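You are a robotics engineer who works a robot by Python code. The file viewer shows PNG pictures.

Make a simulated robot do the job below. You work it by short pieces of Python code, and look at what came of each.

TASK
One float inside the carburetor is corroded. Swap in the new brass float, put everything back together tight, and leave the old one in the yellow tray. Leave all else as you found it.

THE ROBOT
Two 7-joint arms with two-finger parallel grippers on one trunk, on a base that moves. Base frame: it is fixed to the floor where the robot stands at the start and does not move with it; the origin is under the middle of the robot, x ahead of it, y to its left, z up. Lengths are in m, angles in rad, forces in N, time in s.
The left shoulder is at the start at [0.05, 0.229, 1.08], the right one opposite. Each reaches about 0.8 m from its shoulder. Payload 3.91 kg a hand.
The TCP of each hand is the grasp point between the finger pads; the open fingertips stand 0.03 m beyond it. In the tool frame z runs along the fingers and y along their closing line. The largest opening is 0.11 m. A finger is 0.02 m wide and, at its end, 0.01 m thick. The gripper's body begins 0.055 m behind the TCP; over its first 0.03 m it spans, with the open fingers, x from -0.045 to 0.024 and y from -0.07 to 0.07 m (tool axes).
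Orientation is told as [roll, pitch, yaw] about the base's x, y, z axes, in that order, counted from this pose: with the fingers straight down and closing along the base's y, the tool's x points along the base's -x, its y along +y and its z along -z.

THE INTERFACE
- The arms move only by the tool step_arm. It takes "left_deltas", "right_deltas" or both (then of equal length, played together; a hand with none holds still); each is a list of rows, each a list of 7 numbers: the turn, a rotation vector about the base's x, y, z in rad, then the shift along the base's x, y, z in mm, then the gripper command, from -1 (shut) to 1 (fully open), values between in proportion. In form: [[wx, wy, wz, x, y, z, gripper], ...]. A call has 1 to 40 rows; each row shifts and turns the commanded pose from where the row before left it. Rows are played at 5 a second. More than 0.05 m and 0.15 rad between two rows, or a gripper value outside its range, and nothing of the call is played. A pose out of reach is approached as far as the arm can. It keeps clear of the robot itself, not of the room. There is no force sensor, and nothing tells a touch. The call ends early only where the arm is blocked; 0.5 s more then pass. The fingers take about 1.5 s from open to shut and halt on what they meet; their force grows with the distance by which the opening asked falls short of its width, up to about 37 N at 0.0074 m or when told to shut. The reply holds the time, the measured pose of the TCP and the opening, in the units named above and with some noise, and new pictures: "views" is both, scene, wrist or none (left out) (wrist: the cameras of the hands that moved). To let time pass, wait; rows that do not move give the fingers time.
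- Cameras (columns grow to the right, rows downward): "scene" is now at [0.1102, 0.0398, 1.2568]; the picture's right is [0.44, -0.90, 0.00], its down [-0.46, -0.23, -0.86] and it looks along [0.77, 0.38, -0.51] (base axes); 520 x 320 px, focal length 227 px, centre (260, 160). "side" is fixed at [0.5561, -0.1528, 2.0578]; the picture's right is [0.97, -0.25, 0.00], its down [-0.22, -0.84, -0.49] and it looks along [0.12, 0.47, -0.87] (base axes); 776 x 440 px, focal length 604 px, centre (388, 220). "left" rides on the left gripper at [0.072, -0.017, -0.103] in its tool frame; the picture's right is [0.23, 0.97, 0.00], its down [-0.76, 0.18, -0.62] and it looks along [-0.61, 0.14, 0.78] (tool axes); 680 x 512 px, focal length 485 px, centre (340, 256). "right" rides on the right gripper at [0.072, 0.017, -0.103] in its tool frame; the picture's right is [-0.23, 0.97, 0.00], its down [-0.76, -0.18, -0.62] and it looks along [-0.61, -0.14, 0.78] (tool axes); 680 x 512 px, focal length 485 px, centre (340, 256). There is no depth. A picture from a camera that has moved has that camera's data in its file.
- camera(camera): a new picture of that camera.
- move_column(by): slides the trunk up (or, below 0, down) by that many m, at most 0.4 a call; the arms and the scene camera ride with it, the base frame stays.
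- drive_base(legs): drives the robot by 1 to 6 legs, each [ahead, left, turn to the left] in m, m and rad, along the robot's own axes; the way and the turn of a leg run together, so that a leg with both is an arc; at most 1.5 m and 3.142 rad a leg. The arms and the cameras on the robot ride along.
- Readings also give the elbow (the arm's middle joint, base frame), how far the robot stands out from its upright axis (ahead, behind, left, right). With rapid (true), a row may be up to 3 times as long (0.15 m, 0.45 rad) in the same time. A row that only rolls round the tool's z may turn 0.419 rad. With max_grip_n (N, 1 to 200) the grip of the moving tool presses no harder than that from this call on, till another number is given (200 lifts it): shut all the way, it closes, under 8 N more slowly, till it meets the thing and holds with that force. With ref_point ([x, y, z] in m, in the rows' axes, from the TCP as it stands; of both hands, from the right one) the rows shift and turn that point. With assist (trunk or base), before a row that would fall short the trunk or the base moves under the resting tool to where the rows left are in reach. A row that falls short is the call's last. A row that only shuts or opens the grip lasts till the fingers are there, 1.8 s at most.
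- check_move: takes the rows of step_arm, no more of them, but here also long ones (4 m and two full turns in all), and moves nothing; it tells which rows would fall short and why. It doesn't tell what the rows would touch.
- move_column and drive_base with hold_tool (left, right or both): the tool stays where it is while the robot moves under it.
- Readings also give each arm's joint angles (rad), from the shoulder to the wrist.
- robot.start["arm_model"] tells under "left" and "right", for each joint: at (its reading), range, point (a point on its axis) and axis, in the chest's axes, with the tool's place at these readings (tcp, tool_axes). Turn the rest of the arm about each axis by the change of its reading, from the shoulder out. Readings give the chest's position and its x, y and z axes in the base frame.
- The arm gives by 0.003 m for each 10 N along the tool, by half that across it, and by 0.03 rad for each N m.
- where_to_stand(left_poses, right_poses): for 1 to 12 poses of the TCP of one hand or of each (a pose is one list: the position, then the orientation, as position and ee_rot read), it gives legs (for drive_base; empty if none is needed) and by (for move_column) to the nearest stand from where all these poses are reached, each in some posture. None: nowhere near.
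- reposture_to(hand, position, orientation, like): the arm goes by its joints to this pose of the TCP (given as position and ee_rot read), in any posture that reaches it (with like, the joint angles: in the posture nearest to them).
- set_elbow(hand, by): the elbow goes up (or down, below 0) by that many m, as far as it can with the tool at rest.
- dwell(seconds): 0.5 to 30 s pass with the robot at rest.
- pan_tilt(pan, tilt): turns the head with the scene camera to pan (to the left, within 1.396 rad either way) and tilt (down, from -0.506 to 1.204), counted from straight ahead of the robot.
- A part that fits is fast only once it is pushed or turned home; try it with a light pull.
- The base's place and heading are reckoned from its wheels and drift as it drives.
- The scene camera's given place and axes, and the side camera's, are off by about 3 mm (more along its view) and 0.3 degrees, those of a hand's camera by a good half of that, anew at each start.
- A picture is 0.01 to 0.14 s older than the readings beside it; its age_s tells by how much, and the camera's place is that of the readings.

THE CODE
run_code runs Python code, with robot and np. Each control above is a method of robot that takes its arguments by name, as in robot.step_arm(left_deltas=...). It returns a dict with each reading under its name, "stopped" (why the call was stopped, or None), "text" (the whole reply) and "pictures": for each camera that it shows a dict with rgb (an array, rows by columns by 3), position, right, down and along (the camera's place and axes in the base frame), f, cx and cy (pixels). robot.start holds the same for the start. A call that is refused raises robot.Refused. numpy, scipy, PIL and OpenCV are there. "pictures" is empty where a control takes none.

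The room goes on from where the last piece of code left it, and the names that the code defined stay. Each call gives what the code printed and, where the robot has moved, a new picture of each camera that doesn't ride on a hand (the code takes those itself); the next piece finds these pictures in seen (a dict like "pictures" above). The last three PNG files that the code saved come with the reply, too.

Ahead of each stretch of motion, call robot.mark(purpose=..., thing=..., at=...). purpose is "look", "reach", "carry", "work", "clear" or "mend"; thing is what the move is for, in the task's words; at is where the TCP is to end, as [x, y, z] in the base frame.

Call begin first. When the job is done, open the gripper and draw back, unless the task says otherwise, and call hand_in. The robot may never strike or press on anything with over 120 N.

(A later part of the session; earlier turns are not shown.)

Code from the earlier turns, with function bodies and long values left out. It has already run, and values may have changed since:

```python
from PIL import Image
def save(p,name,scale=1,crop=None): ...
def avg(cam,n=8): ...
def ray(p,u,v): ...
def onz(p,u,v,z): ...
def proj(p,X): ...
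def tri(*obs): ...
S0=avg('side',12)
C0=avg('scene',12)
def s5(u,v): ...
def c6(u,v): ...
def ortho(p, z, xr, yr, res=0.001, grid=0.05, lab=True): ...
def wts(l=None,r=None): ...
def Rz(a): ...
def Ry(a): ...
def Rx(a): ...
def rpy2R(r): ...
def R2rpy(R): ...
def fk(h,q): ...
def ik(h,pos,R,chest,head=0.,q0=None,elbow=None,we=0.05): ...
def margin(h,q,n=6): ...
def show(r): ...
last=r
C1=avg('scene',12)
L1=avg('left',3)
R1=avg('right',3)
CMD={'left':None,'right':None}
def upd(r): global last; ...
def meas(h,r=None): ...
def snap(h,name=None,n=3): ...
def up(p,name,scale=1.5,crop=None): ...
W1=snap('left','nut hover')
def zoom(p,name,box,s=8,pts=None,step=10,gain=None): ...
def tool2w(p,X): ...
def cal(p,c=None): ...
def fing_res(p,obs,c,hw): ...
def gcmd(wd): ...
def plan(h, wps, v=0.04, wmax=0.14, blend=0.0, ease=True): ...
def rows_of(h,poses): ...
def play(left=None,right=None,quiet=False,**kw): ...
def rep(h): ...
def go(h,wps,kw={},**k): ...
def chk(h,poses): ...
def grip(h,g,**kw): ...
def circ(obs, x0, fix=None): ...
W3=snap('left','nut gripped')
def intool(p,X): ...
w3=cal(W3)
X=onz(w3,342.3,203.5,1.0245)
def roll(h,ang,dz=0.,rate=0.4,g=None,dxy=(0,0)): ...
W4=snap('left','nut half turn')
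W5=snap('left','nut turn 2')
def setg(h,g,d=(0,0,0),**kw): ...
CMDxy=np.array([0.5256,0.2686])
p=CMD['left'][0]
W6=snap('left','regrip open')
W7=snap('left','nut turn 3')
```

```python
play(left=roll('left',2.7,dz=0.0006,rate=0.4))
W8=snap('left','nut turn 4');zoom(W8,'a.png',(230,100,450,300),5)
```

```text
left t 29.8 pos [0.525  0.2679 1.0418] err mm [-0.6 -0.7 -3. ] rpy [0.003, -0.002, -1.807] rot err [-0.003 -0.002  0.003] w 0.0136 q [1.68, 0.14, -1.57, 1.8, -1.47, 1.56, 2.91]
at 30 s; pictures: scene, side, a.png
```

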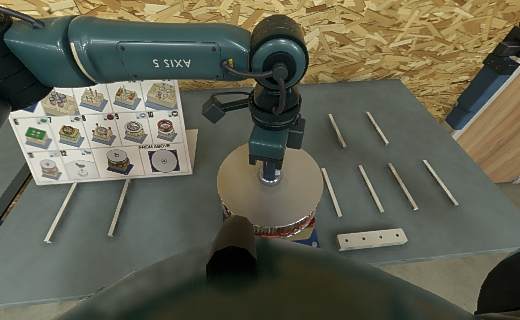

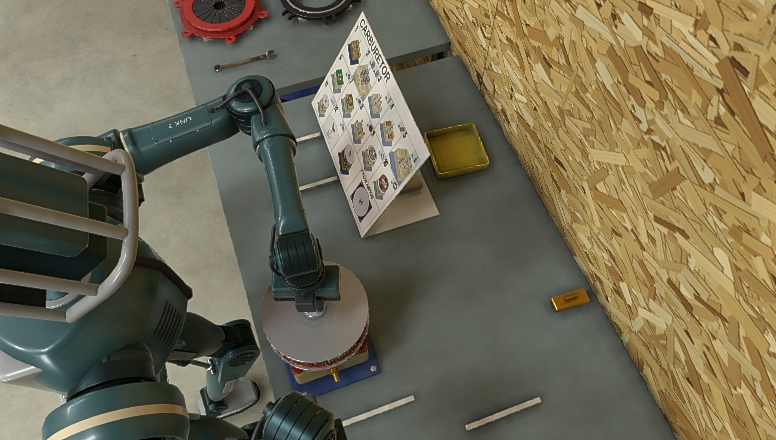

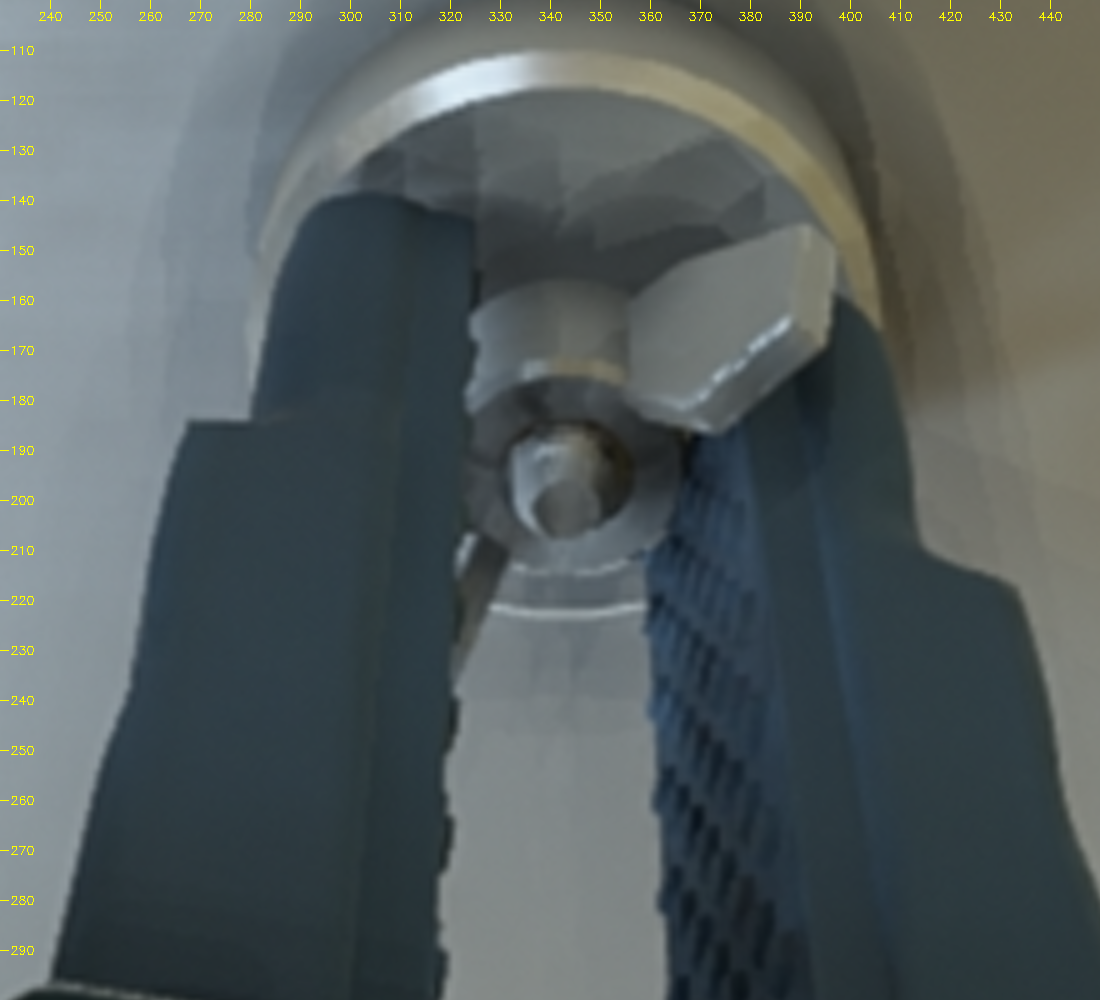

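```python
p=CMD['left'][0]
play(left=setg('left',gcmd(0.05)),quiet=True)
play(left=roll('left',-3.67,dz=1.0428-p[2],rate=0.41))
grip('left',-1)
play(left=roll('left',np.pi,dz=0.003,rate=0.4))
W9=snap('left','nut turn 5');zoom(W9,'a.png',(230,100,450,300),5)
```

```text
left t 32.9 pos [0.5263 0.2677 1.0419] err mm [ 0.7 -0.9 -0.9] rpy [-0.002, 0.002, 0.801] rot err [-0.003 -0.    -0.002] w 0.0496 q [1.6, 0.13, -1.49, 1.79, -1.53, 1.64, -0.77]
left t 33.9 pos [0.5253 0.2691 1.0421] err mm [-0.3  0.5 -0.7] rpy [0.0, 0.002, 0.806] rot err [-0.001  0.001  0.003] w 0.0134 q [1.6, 0.13, -1.49, 1.79, -1.52, 1.64, -0.76]
left t 36.1 pos [0.5238 0.2672 1.0423] err mm [-1.8 -1.4 -3.5] rpy [-0.003, -0.006, -2.344] rot err [-0.002  0.006 -0.006] w 0.0133 q [1.68, 0.13, -1.56, 1.79, -1.46, 1.57, 2.37]
at 36 s; pictures: scene, side, a.png
```

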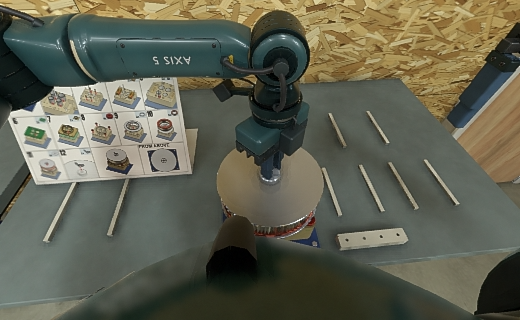

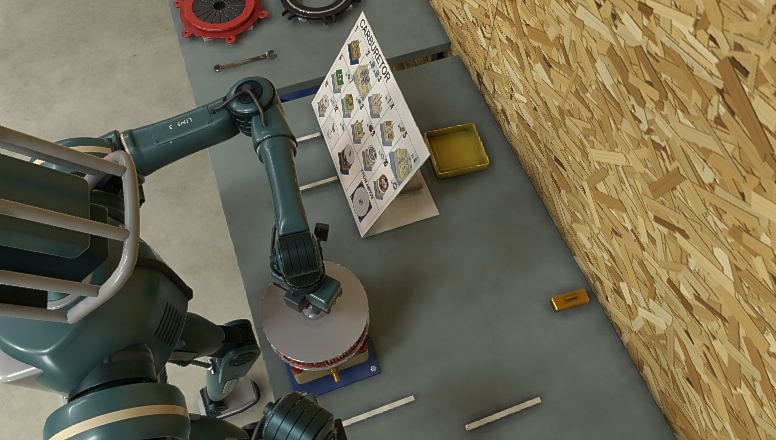

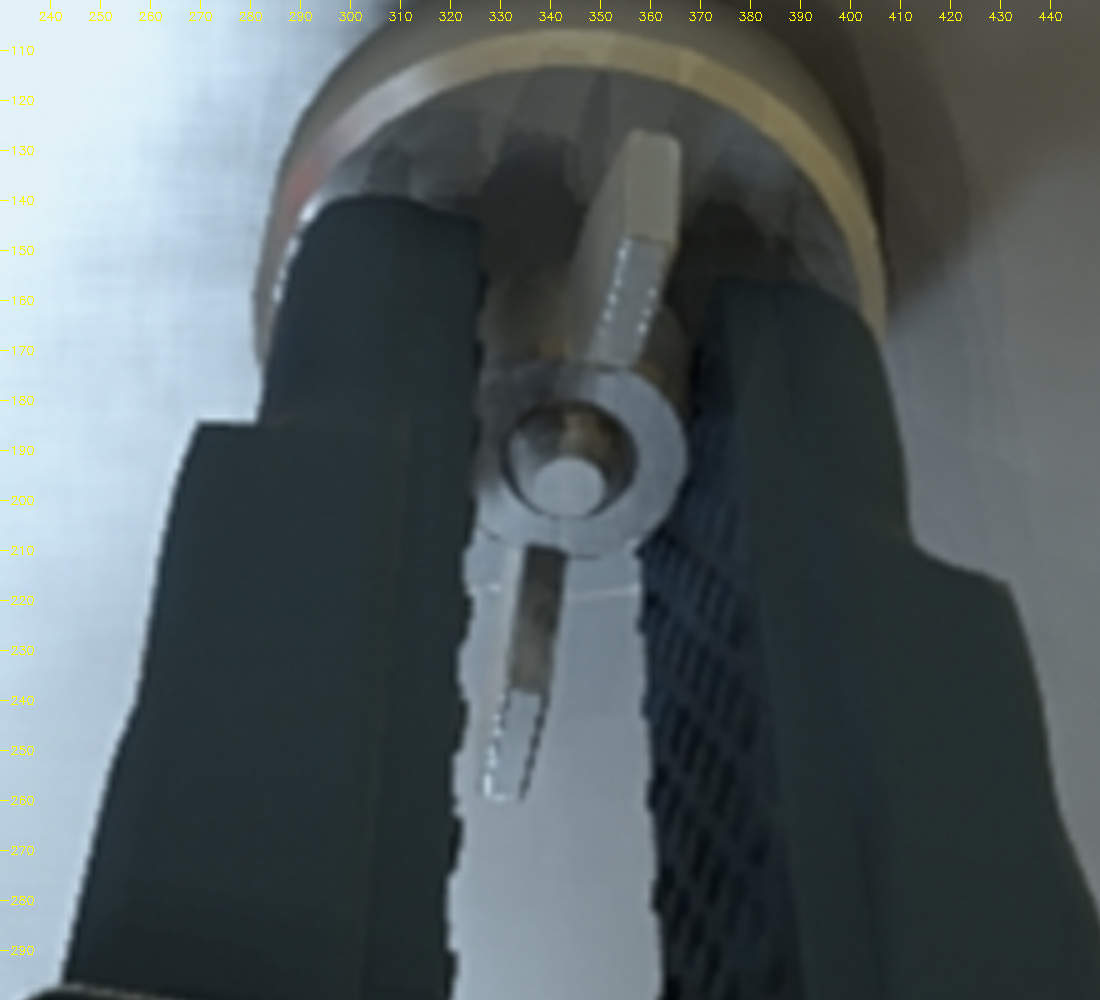

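```python
play(left=roll('left',0.53,dz=0.0,rate=0.4))
p=CMD['left'][0]
play(left=setg('left',gcmd(0.05)),quiet=True)
play(left=roll('left',-5.84,dz=1.0425-p[2],dxy=np.array([0.5252,0.2683])-p[:2],rate=0.41))
grip('left',-1)
play(left=roll('left',np.pi,dz=0.004,rate=0.4))
W10=snap('left','nut turn 6');zoom(W10,'a.png',(230,100,450,300),5)
```

```text
left t 37.0 pos [0.5252 0.2677 1.0427] err mm [-0.4 -0.9 -3.1] rpy [-0.003, -0.008, -1.806] rot err [-0.007  0.005  0.002] w 0.0133 q [1.7, 0.13, -1.58, 1.79, -1.44, 1.55, 2.9]
left t 41.5 pos [0.5261 0.2687 1.043 ] err mm [0.9 0.4 0.5] rpy [-0.005, -0.001, -1.365] rot err [-0.002  0.005  0.   ] w 0.0498 q [1.58, 0.13, -1.46, 1.79, -1.54, 1.68, -2.93]
left t 42.4 pos [0.5246 0.2686 1.0426] err mm [-0.6  0.3  0.1] rpy [-0.005, -0.001, -1.367] rot err [-0.002  0.005 -0.002] w 0.0136 q [1.58, 0.13, -1.46, 1.79, -1.54, 1.68, -2.93]
left t 44.6 pos [0.5254 0.2689 1.0438] err mm [ 0.2  0.6 -2.7] rpy [0.001, -0.001, 1.78] rot err [0.001 0.001 0.004] w 0.0136 q [1.6, 0.13, -1.51, 1.8, -1.52, 1.63, 0.22]
at 45 s; pictures: scene, side, a.png
```

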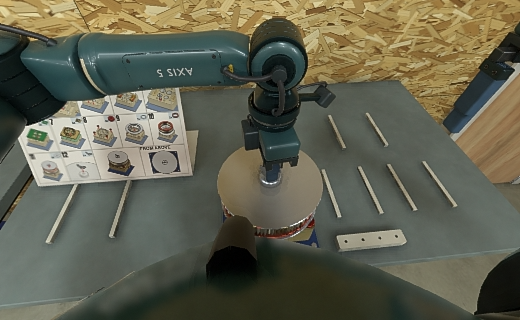

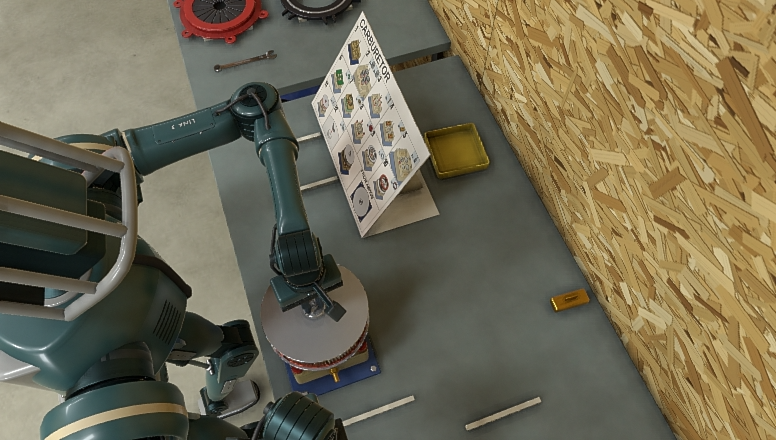

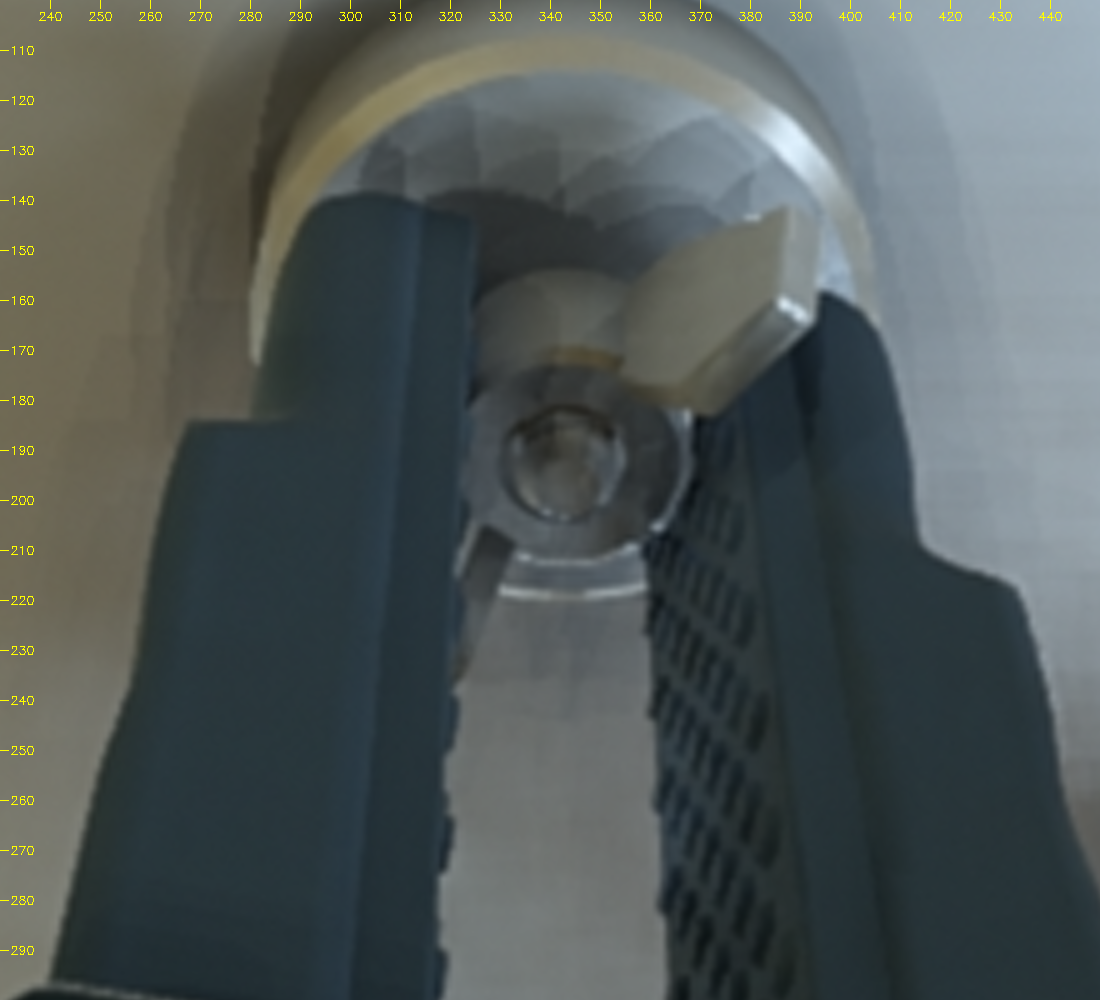

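```python
play(left=roll('left',2.7,dz=0.001,rate=0.4))
W11=snap('left','nut turn 7');zoom(W11,'a.png',(230,100,450,300),5)
```

```text
left t 46.5 pos [0.5252 0.2686 1.0437] err mm [ 0.   0.3 -3.8] rpy [0.0, -0.007, -1.803] rot err [-0.007  0.002  0.004] w 0.0137 q [1.65, 0.14, -1.56, 1.8, -1.48, 1.57, 2.91]
at 46 s; pictures: scene, side, a.png
```

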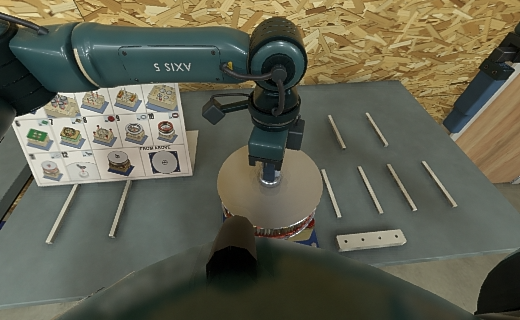

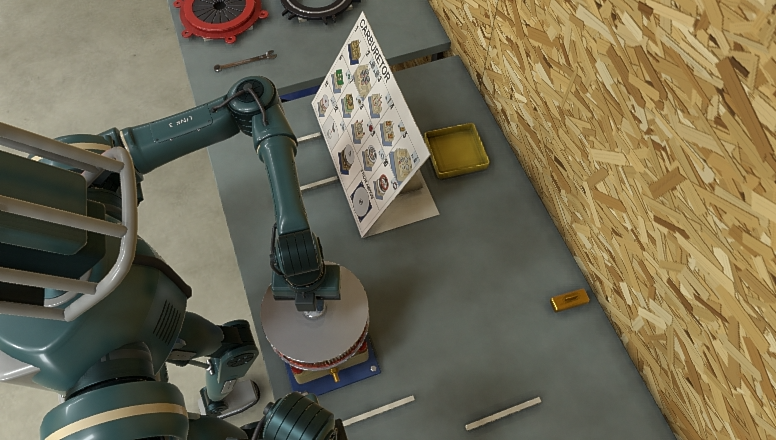

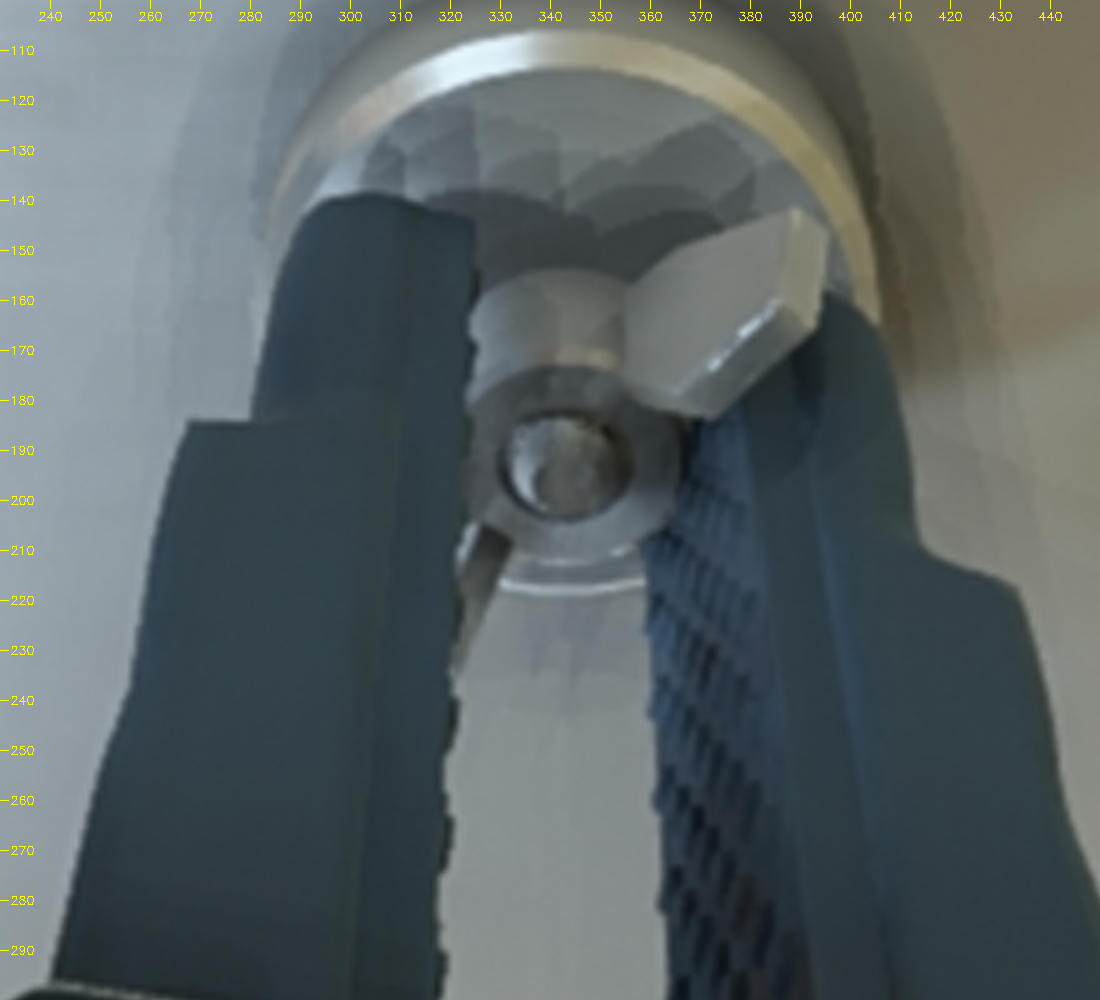

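```python
TOT=21.2
def wing_stroke(back,fwd):
    global TOT
    p=CMD['left'][0]
    z0=1.0400+TOT/(2*np.pi)*0.001
    play(left=setg('left',gcmd(0.05)),quiet=True)
    play(left=roll('left',-back,dz=z0-p[2],rate=0.41),quiet=True)
    play(left=setg('left',-1),quiet=True)
    za=last['left_position'][2]
    play(left=roll('left',fwd,dz=0.004+fwd/(2*np.pi)*0.001,rate=0.41))
    TOT+=fwd
    rise=(last['left_position'][2]-za)*1000
    print('total',round(TOT,2),'turns',round(TOT/6.283,2),'rise',round(rise,1))
    return rise-fwd/6.283>2.2
for back in (3.61,5.84):
    if wing_stroke(back,back): print('FREE');break
W12=snap('left','nut turn 8');zoom(W12,'a.png',(230,100,450,300),5)
```

```text
left t 52.9 pos [0.5253 0.2674 1.0441] err mm [ 0.1 -0.9 -3.8] rpy [-0.003, -0.006, -1.811] rot err [-0.005  0.004 -0.004] w 0.013 q [1.67, 0.14, -1.56, 1.79, -1.47, 1.57, 2.91]
total 24.81 turns 3.95 rise -0.2
left t 62.0 pos [0.5258 0.2666 1.0489] err mm [ 0.6 -1.7  0. ] rpy [-0.005, 0.0, -1.798] rot err [0.001 0.005 0.009] w 0.0137 q [1.65, 0.13, -1.54, 1.79, -1.48, 1.59, 2.92]
total 30.65 turns 4.88 rise 4.9
FREE
at 62 s; pictures: scene, side, a.png
```

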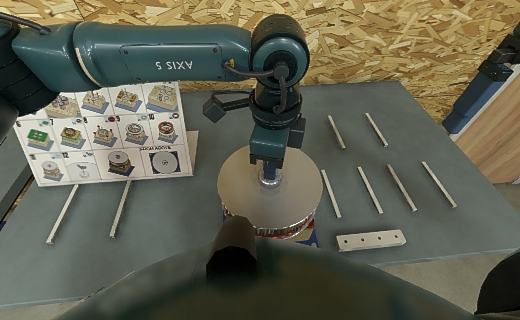

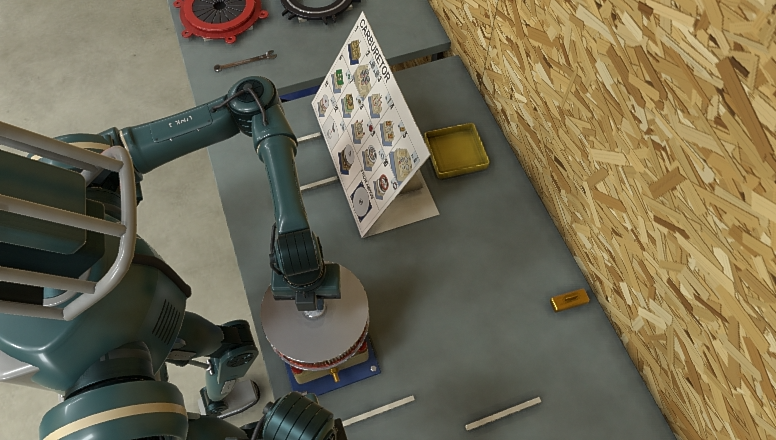

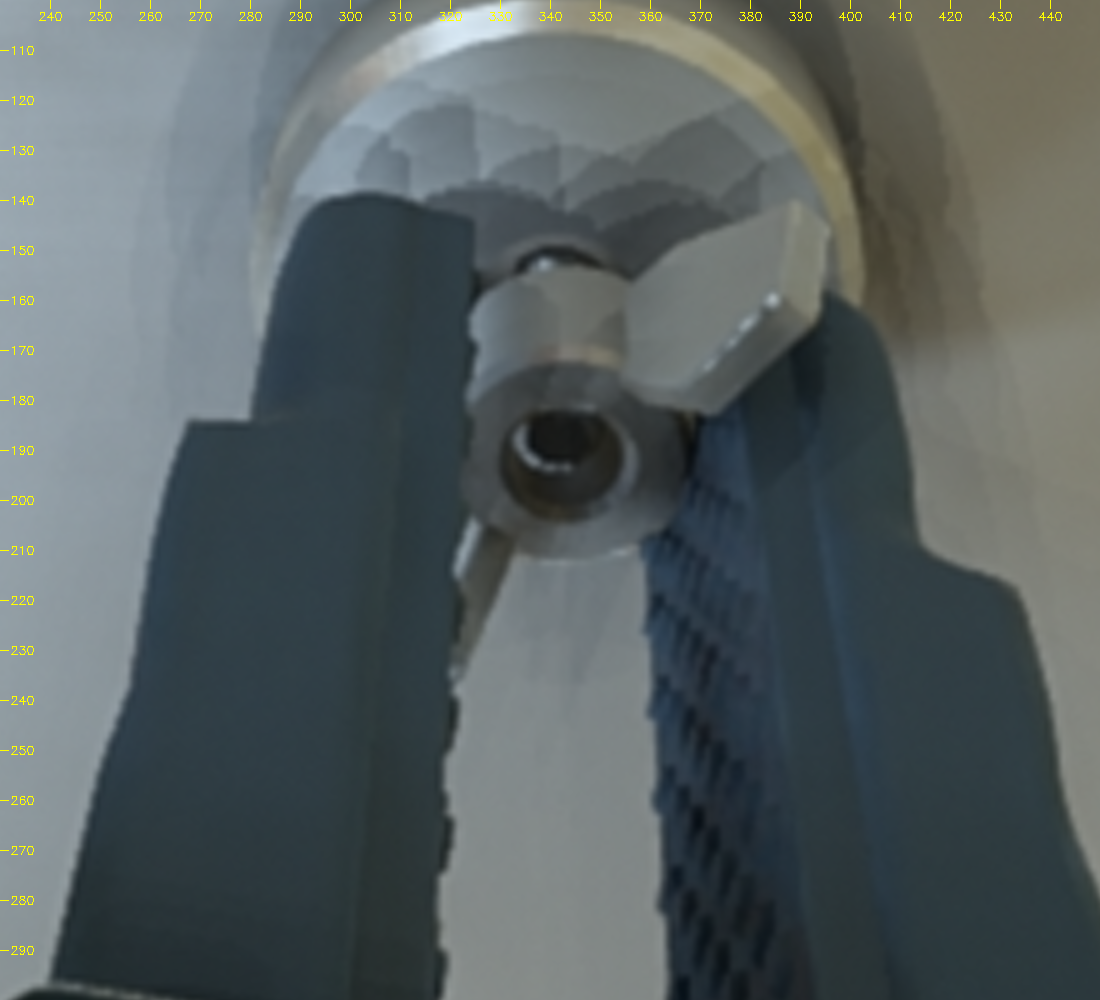

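```python
def addtool(p,h,r):
    p['hand']=h;p['tcp']=np.array(r[0]);p['R']=rpy2R(r[1]);p['w']=0.11;return p
addtool(L1,'left',([0.4439,0.6033,1.153],[-0.001,0.002,0.085]));addtool(R1,'right',([0.4915,-0.0124,1.1899],[0,0,0.087]))
def multi(ps,X,name,half=20,s=10,pts=None,cols=3,gain=None):
    ims=[]
    for p in ps:
        u,v=proj(p,X)
        ims.append(zoom(p,None,(round(u)-half,round(v)-half,round(u)+half,round(v)+half),s,None if pts is None else proj(p,pts),step=5 if half<=20 else 10,gain=gain))
    while len(ims)%cols: ims.append(np.zeros_like(ims[0]))
    Image.fromarray(np.vstack([np.hstack(ims[i:i+cols]) for i in range(0,len(ims),cols)])).save(name)
multi([cal(L1),C1,S0],[0.48,0.645,0.82],'a.png',14,16)
multi([R1,C1,S0,cal(W1),C0,cal(W4)],[0.628,0.168,0.82],'b.png',20,11)
save(W9,'c.png',1.5)
```

```text
at 62 s; pictures: a.png, b.png, c.png
```

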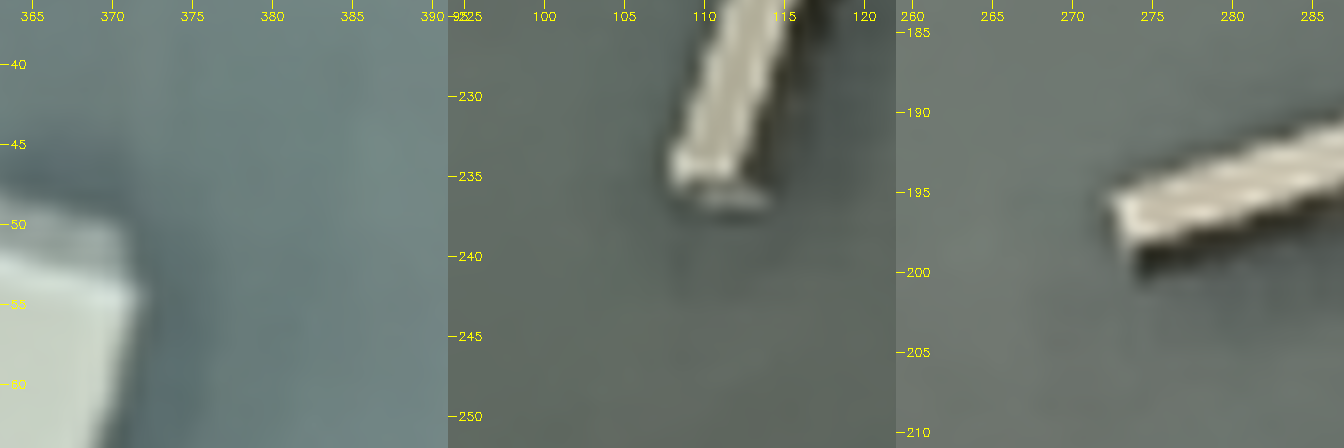

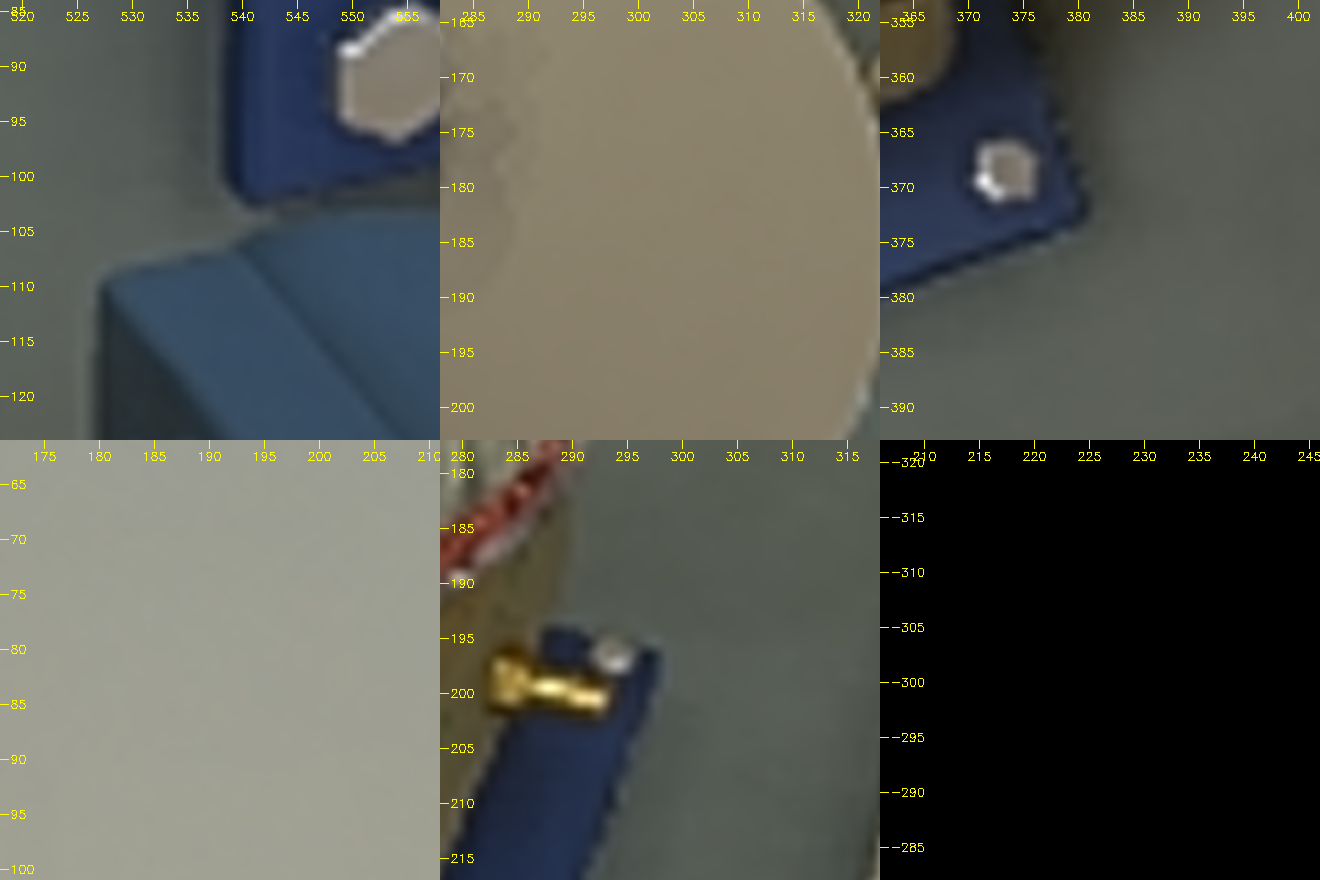

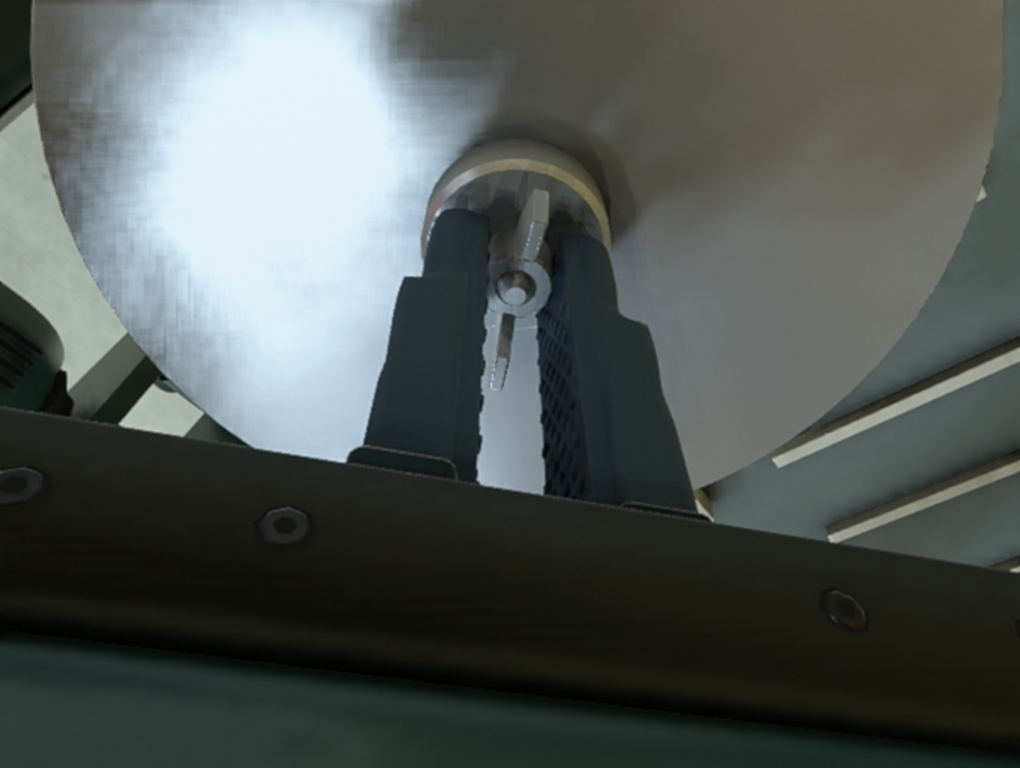

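```python
l1=cal(L1)
print('rail top L corner',tri((l1,372,54),(C1,107.8,235.2),(S0,272.4,195)))
print('  no side',tri((l1,372,54),(C1,107.8,235.2)))
print('rail foot L',tri((l1,370.5,50.3),(C1,109.8,237)))
print('bolt',tri((R1,554.5,90.5),(S0,373.5,368.5),(C0,293.8,196.3)))
print('plate foot',tri((R1,538.3,99.5),(S0,381,373.3)))
multi([R1,C1,cal(W9),S0,C0],[0.528,0.089,0.825],'a.png',16,14)
multi([R1,C1,cal(W9),C0],[0.538,-0.021,0.825],'b.png',16,14)
```

```text
rail top L corner (array([0.4815, 0.64  , 0.834 ]), [0.001, 0.0015, 0.0014])
  no side (array([0.482 , 0.6402, 0.8317]), [0.0009, 0.0009])
rail foot L (array([0.4812, 0.6392, 0.8235]), [0.0006, 0.0006])
bolt (array([0.6127, 0.1787, 0.8302]), [0.0005, 0.001, 0.0009])
plate foot (array([0.6264, 0.1705, 0.813 ]), [0.0003, 0.0003])
at 62 s; pictures: a.png, b.png
```

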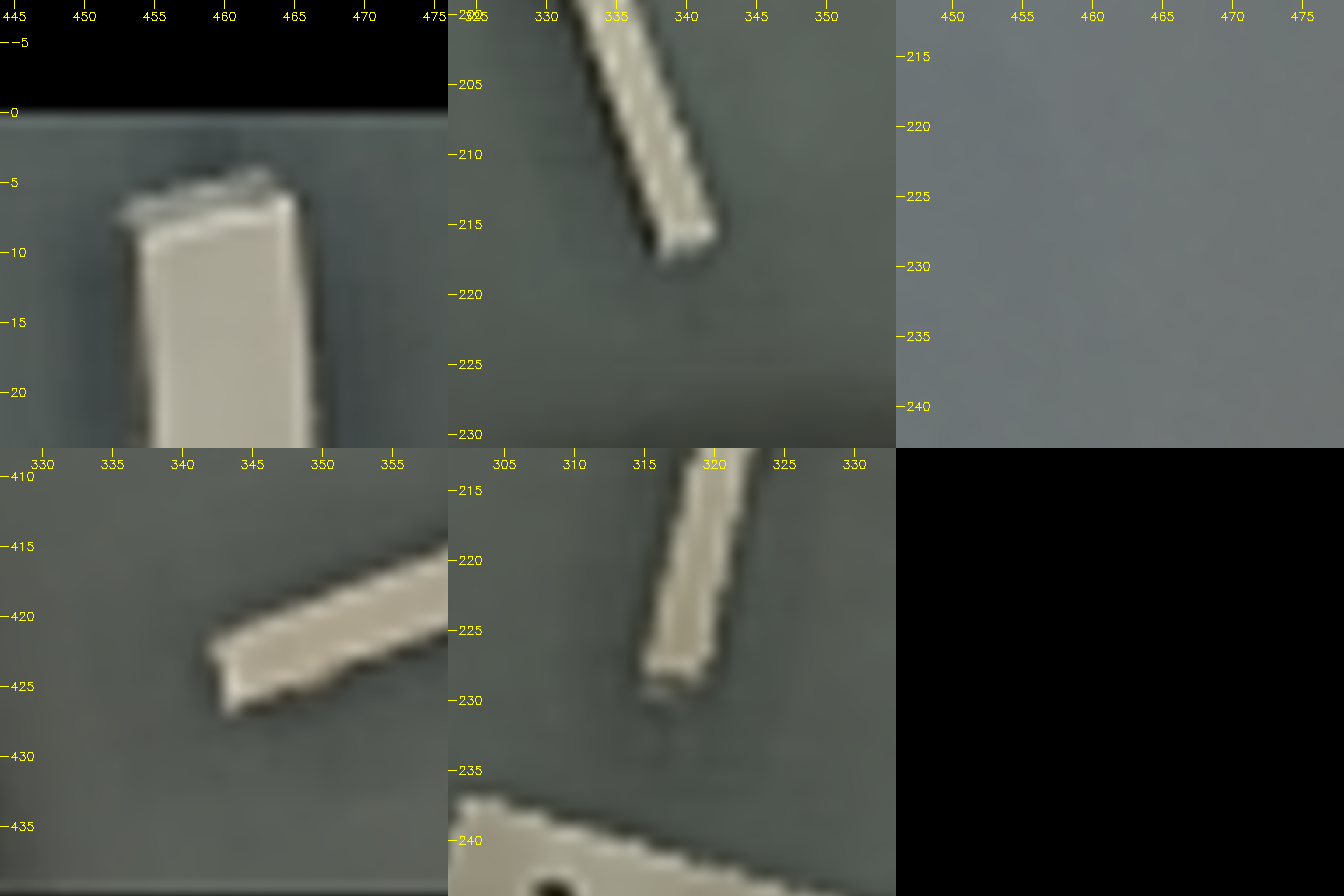

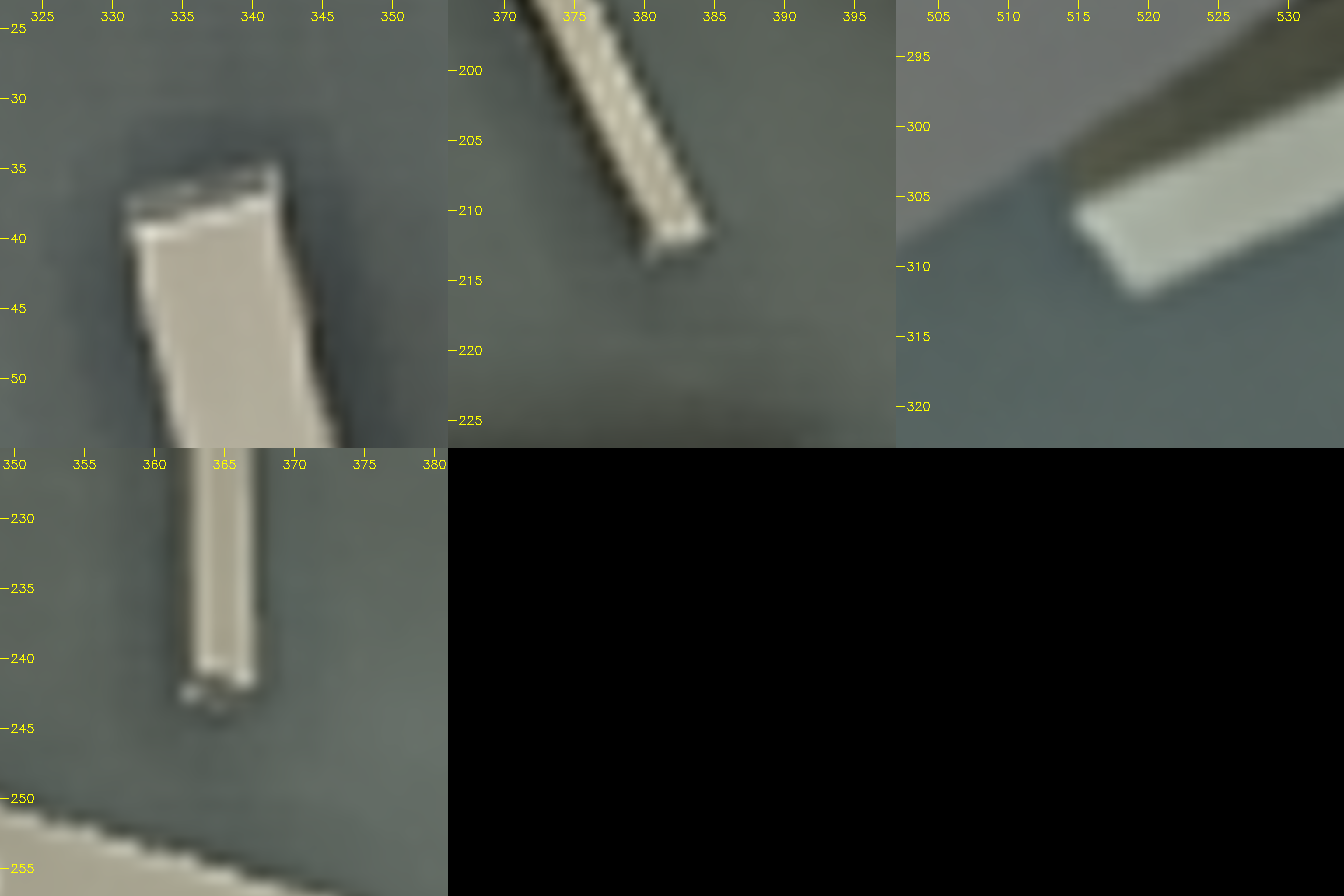

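```python
p=CMD['left'][0].copy();yw=4.47
NUTP=np.array([0.425,0.605])
robot.mark(purpose='carry',thing='wing nut',at=[0.425,0.605,0.852])
go('left',[((p[0],p[1],1.075),None,None,0.012)],kw={'quiet':True})
W13=snap('left','nut lifted');zoom(W13,'a.png',(230,60,450,300),4)
path=plan('left',[((0.50,0.33,1.085),None),((0.44,0.54,1.04),None),((*NUTP,0.95),None),((*NUTP,0.875),None),((*NUTP,0.8515),None,None,0.008)],v=0.04,blend=0.8)
print(len(path),chk('left',path))
```

```text
17 every row is in reach
at 63 s; pictures: scene, side, a.png
```

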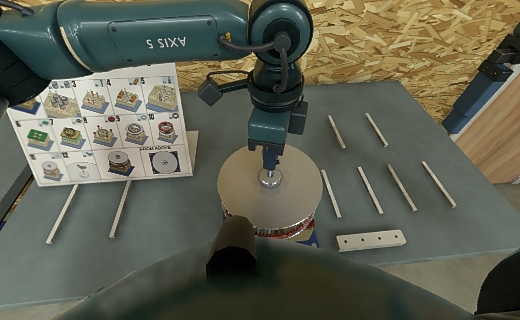

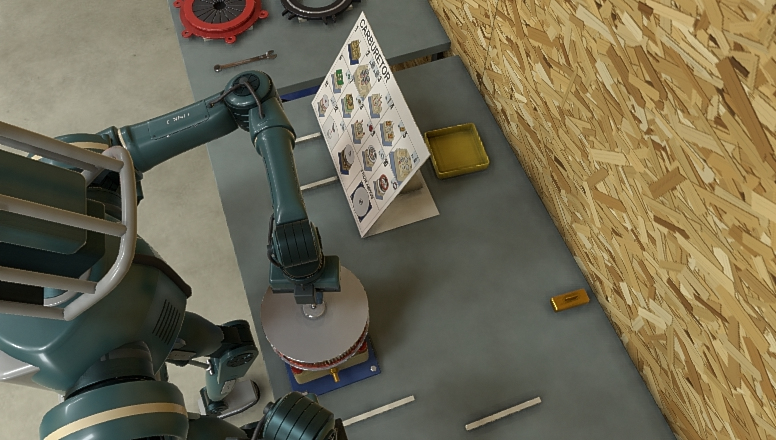

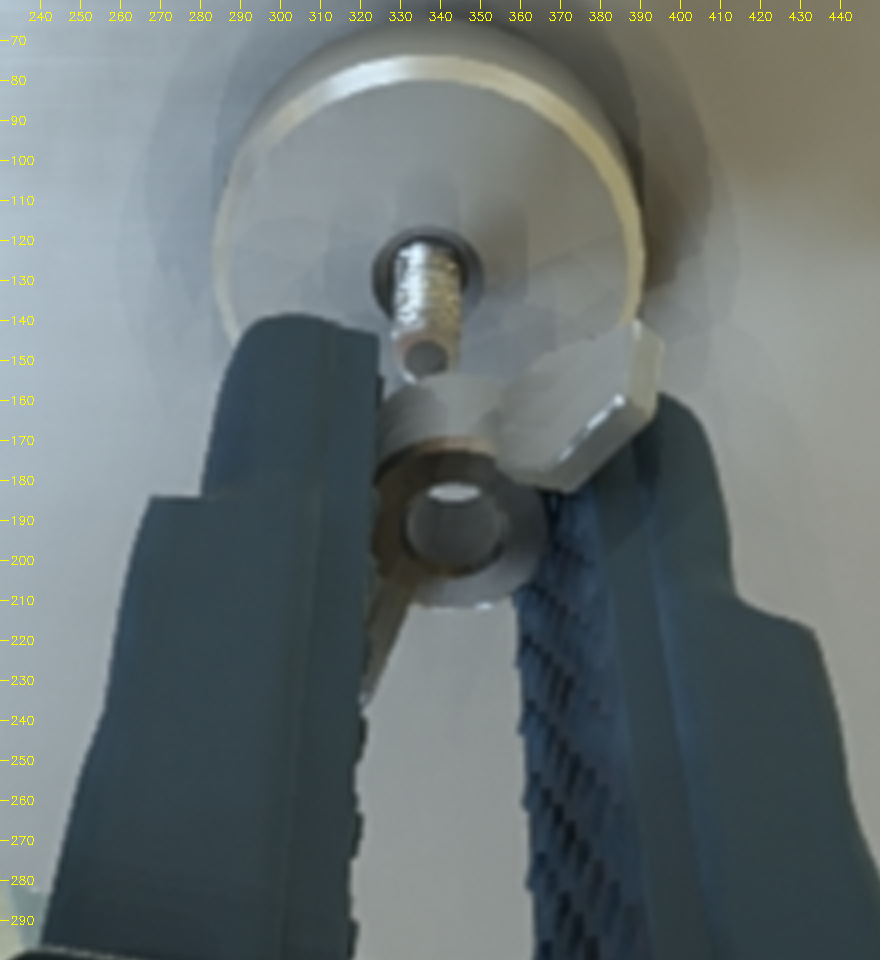

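```python
NUTP=np.array([0.415,0.62])
robot.mark(purpose='carry',thing='wing nut',at=[0.415,0.62,0.852])
path=plan('left',[((0.50,0.33,1.085),None),((0.43,0.55,1.04),None),((*NUTP,0.95),None),((*NUTP,0.872),None),((*NUTP,0.8515),None,None,0.007)],v=0.04,blend=0.8)
play(left=path)
W14=snap('left','nut down');zoom(W14,'a.png',(200,60,480,300),4)
```

```text
left t 67.0 pos [0.417  0.6206 0.8528] err mm [2.  0.6 1.3] rpy [-0.002, -0.001, -1.8] rot err [-0.001  0.002  0.007] w 0.0137 q [1.1, 1.4, -1.73, 2.3, -2.07, 1.18, 2.26]
at 67 s; pictures: scene, side, a.png
```

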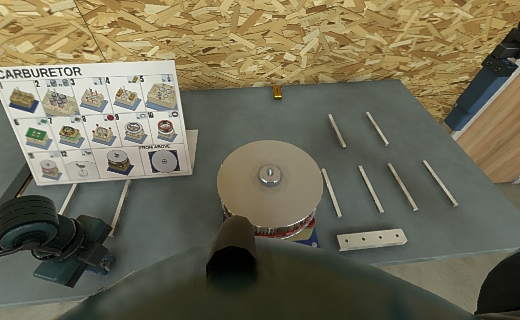

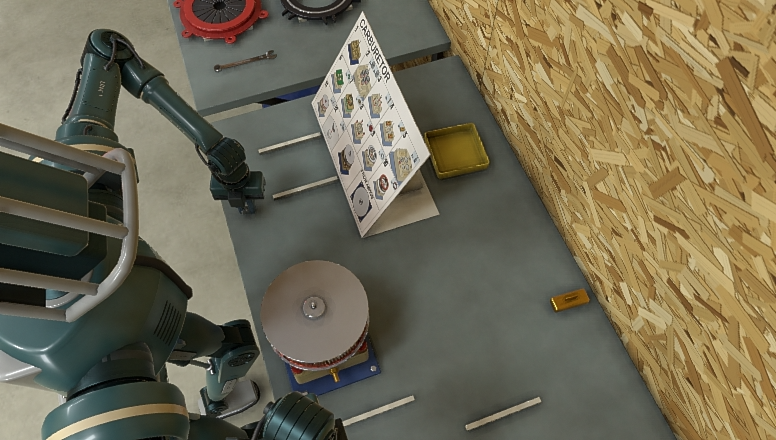

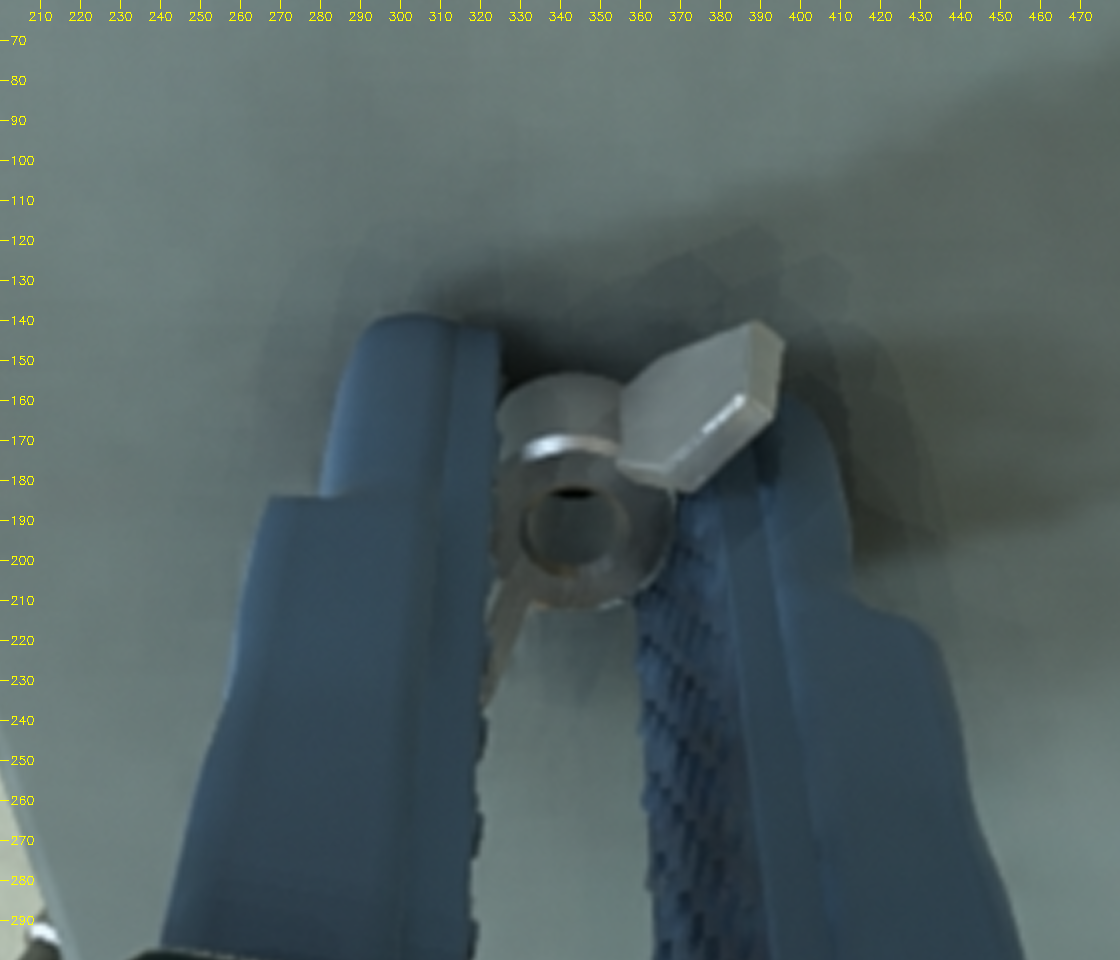

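```python
play(left=setg('left',-1,(0,0,-0.002)))
W15=snap('left','nut down2');zoom(W15,'a.png',(200,60,480,300),4)
```

```text
left t 67.5 pos [0.4163 0.6207 0.8511] err mm [1.3 0.7 1.6] rpy [-0.002, -0.001, -1.8] rot err [-0.001  0.002  0.007] w 0.0137 q [1.09, 1.4, -1.73, 2.3, -2.08, 1.17, 2.26]
at 68 s; pictures: scene, side, a.png
```

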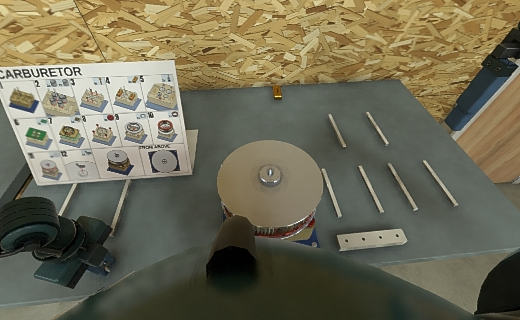

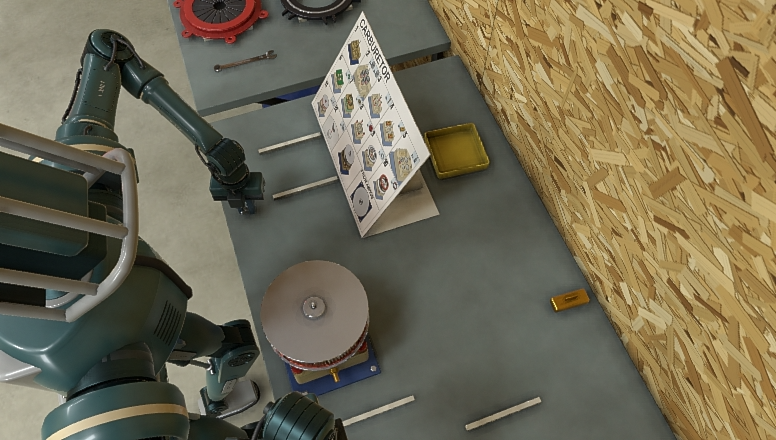

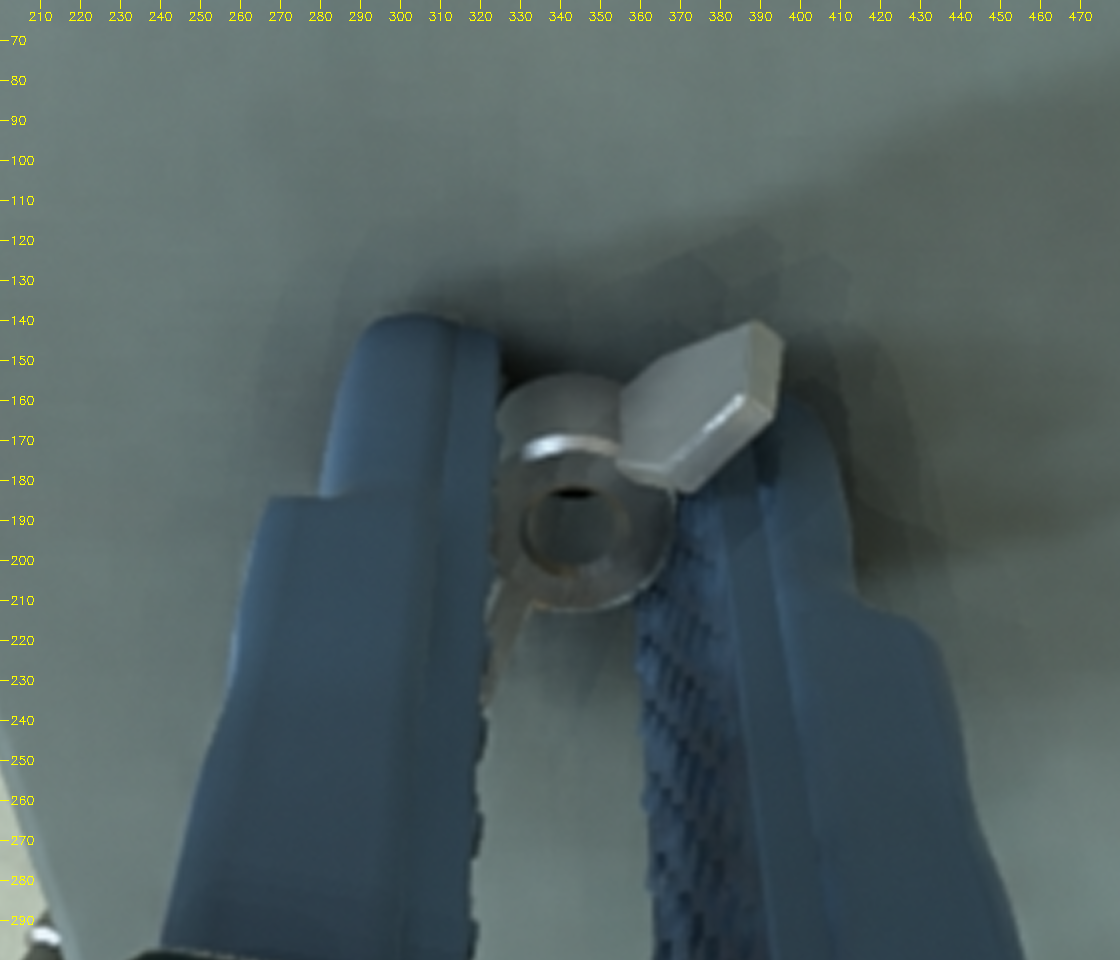

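```python
play(left=setg('left',-1,(0,0,-0.003)))
W15=snap('left','nut down3');zoom(W15,'a.png',(200,60,480,300),4)
```

```text
left t 68.0 pos [0.4162 0.6207 0.8511] err mm [1.2 0.7 4.6] rpy [0.0, -0.001, -1.8] rot err [-0.001  0.     0.007] w 0.0137 q [1.09, 1.4, -1.73, 2.3, -2.08, 1.17, 2.26]
at 68 s; pictures: scene, side, a.png
```

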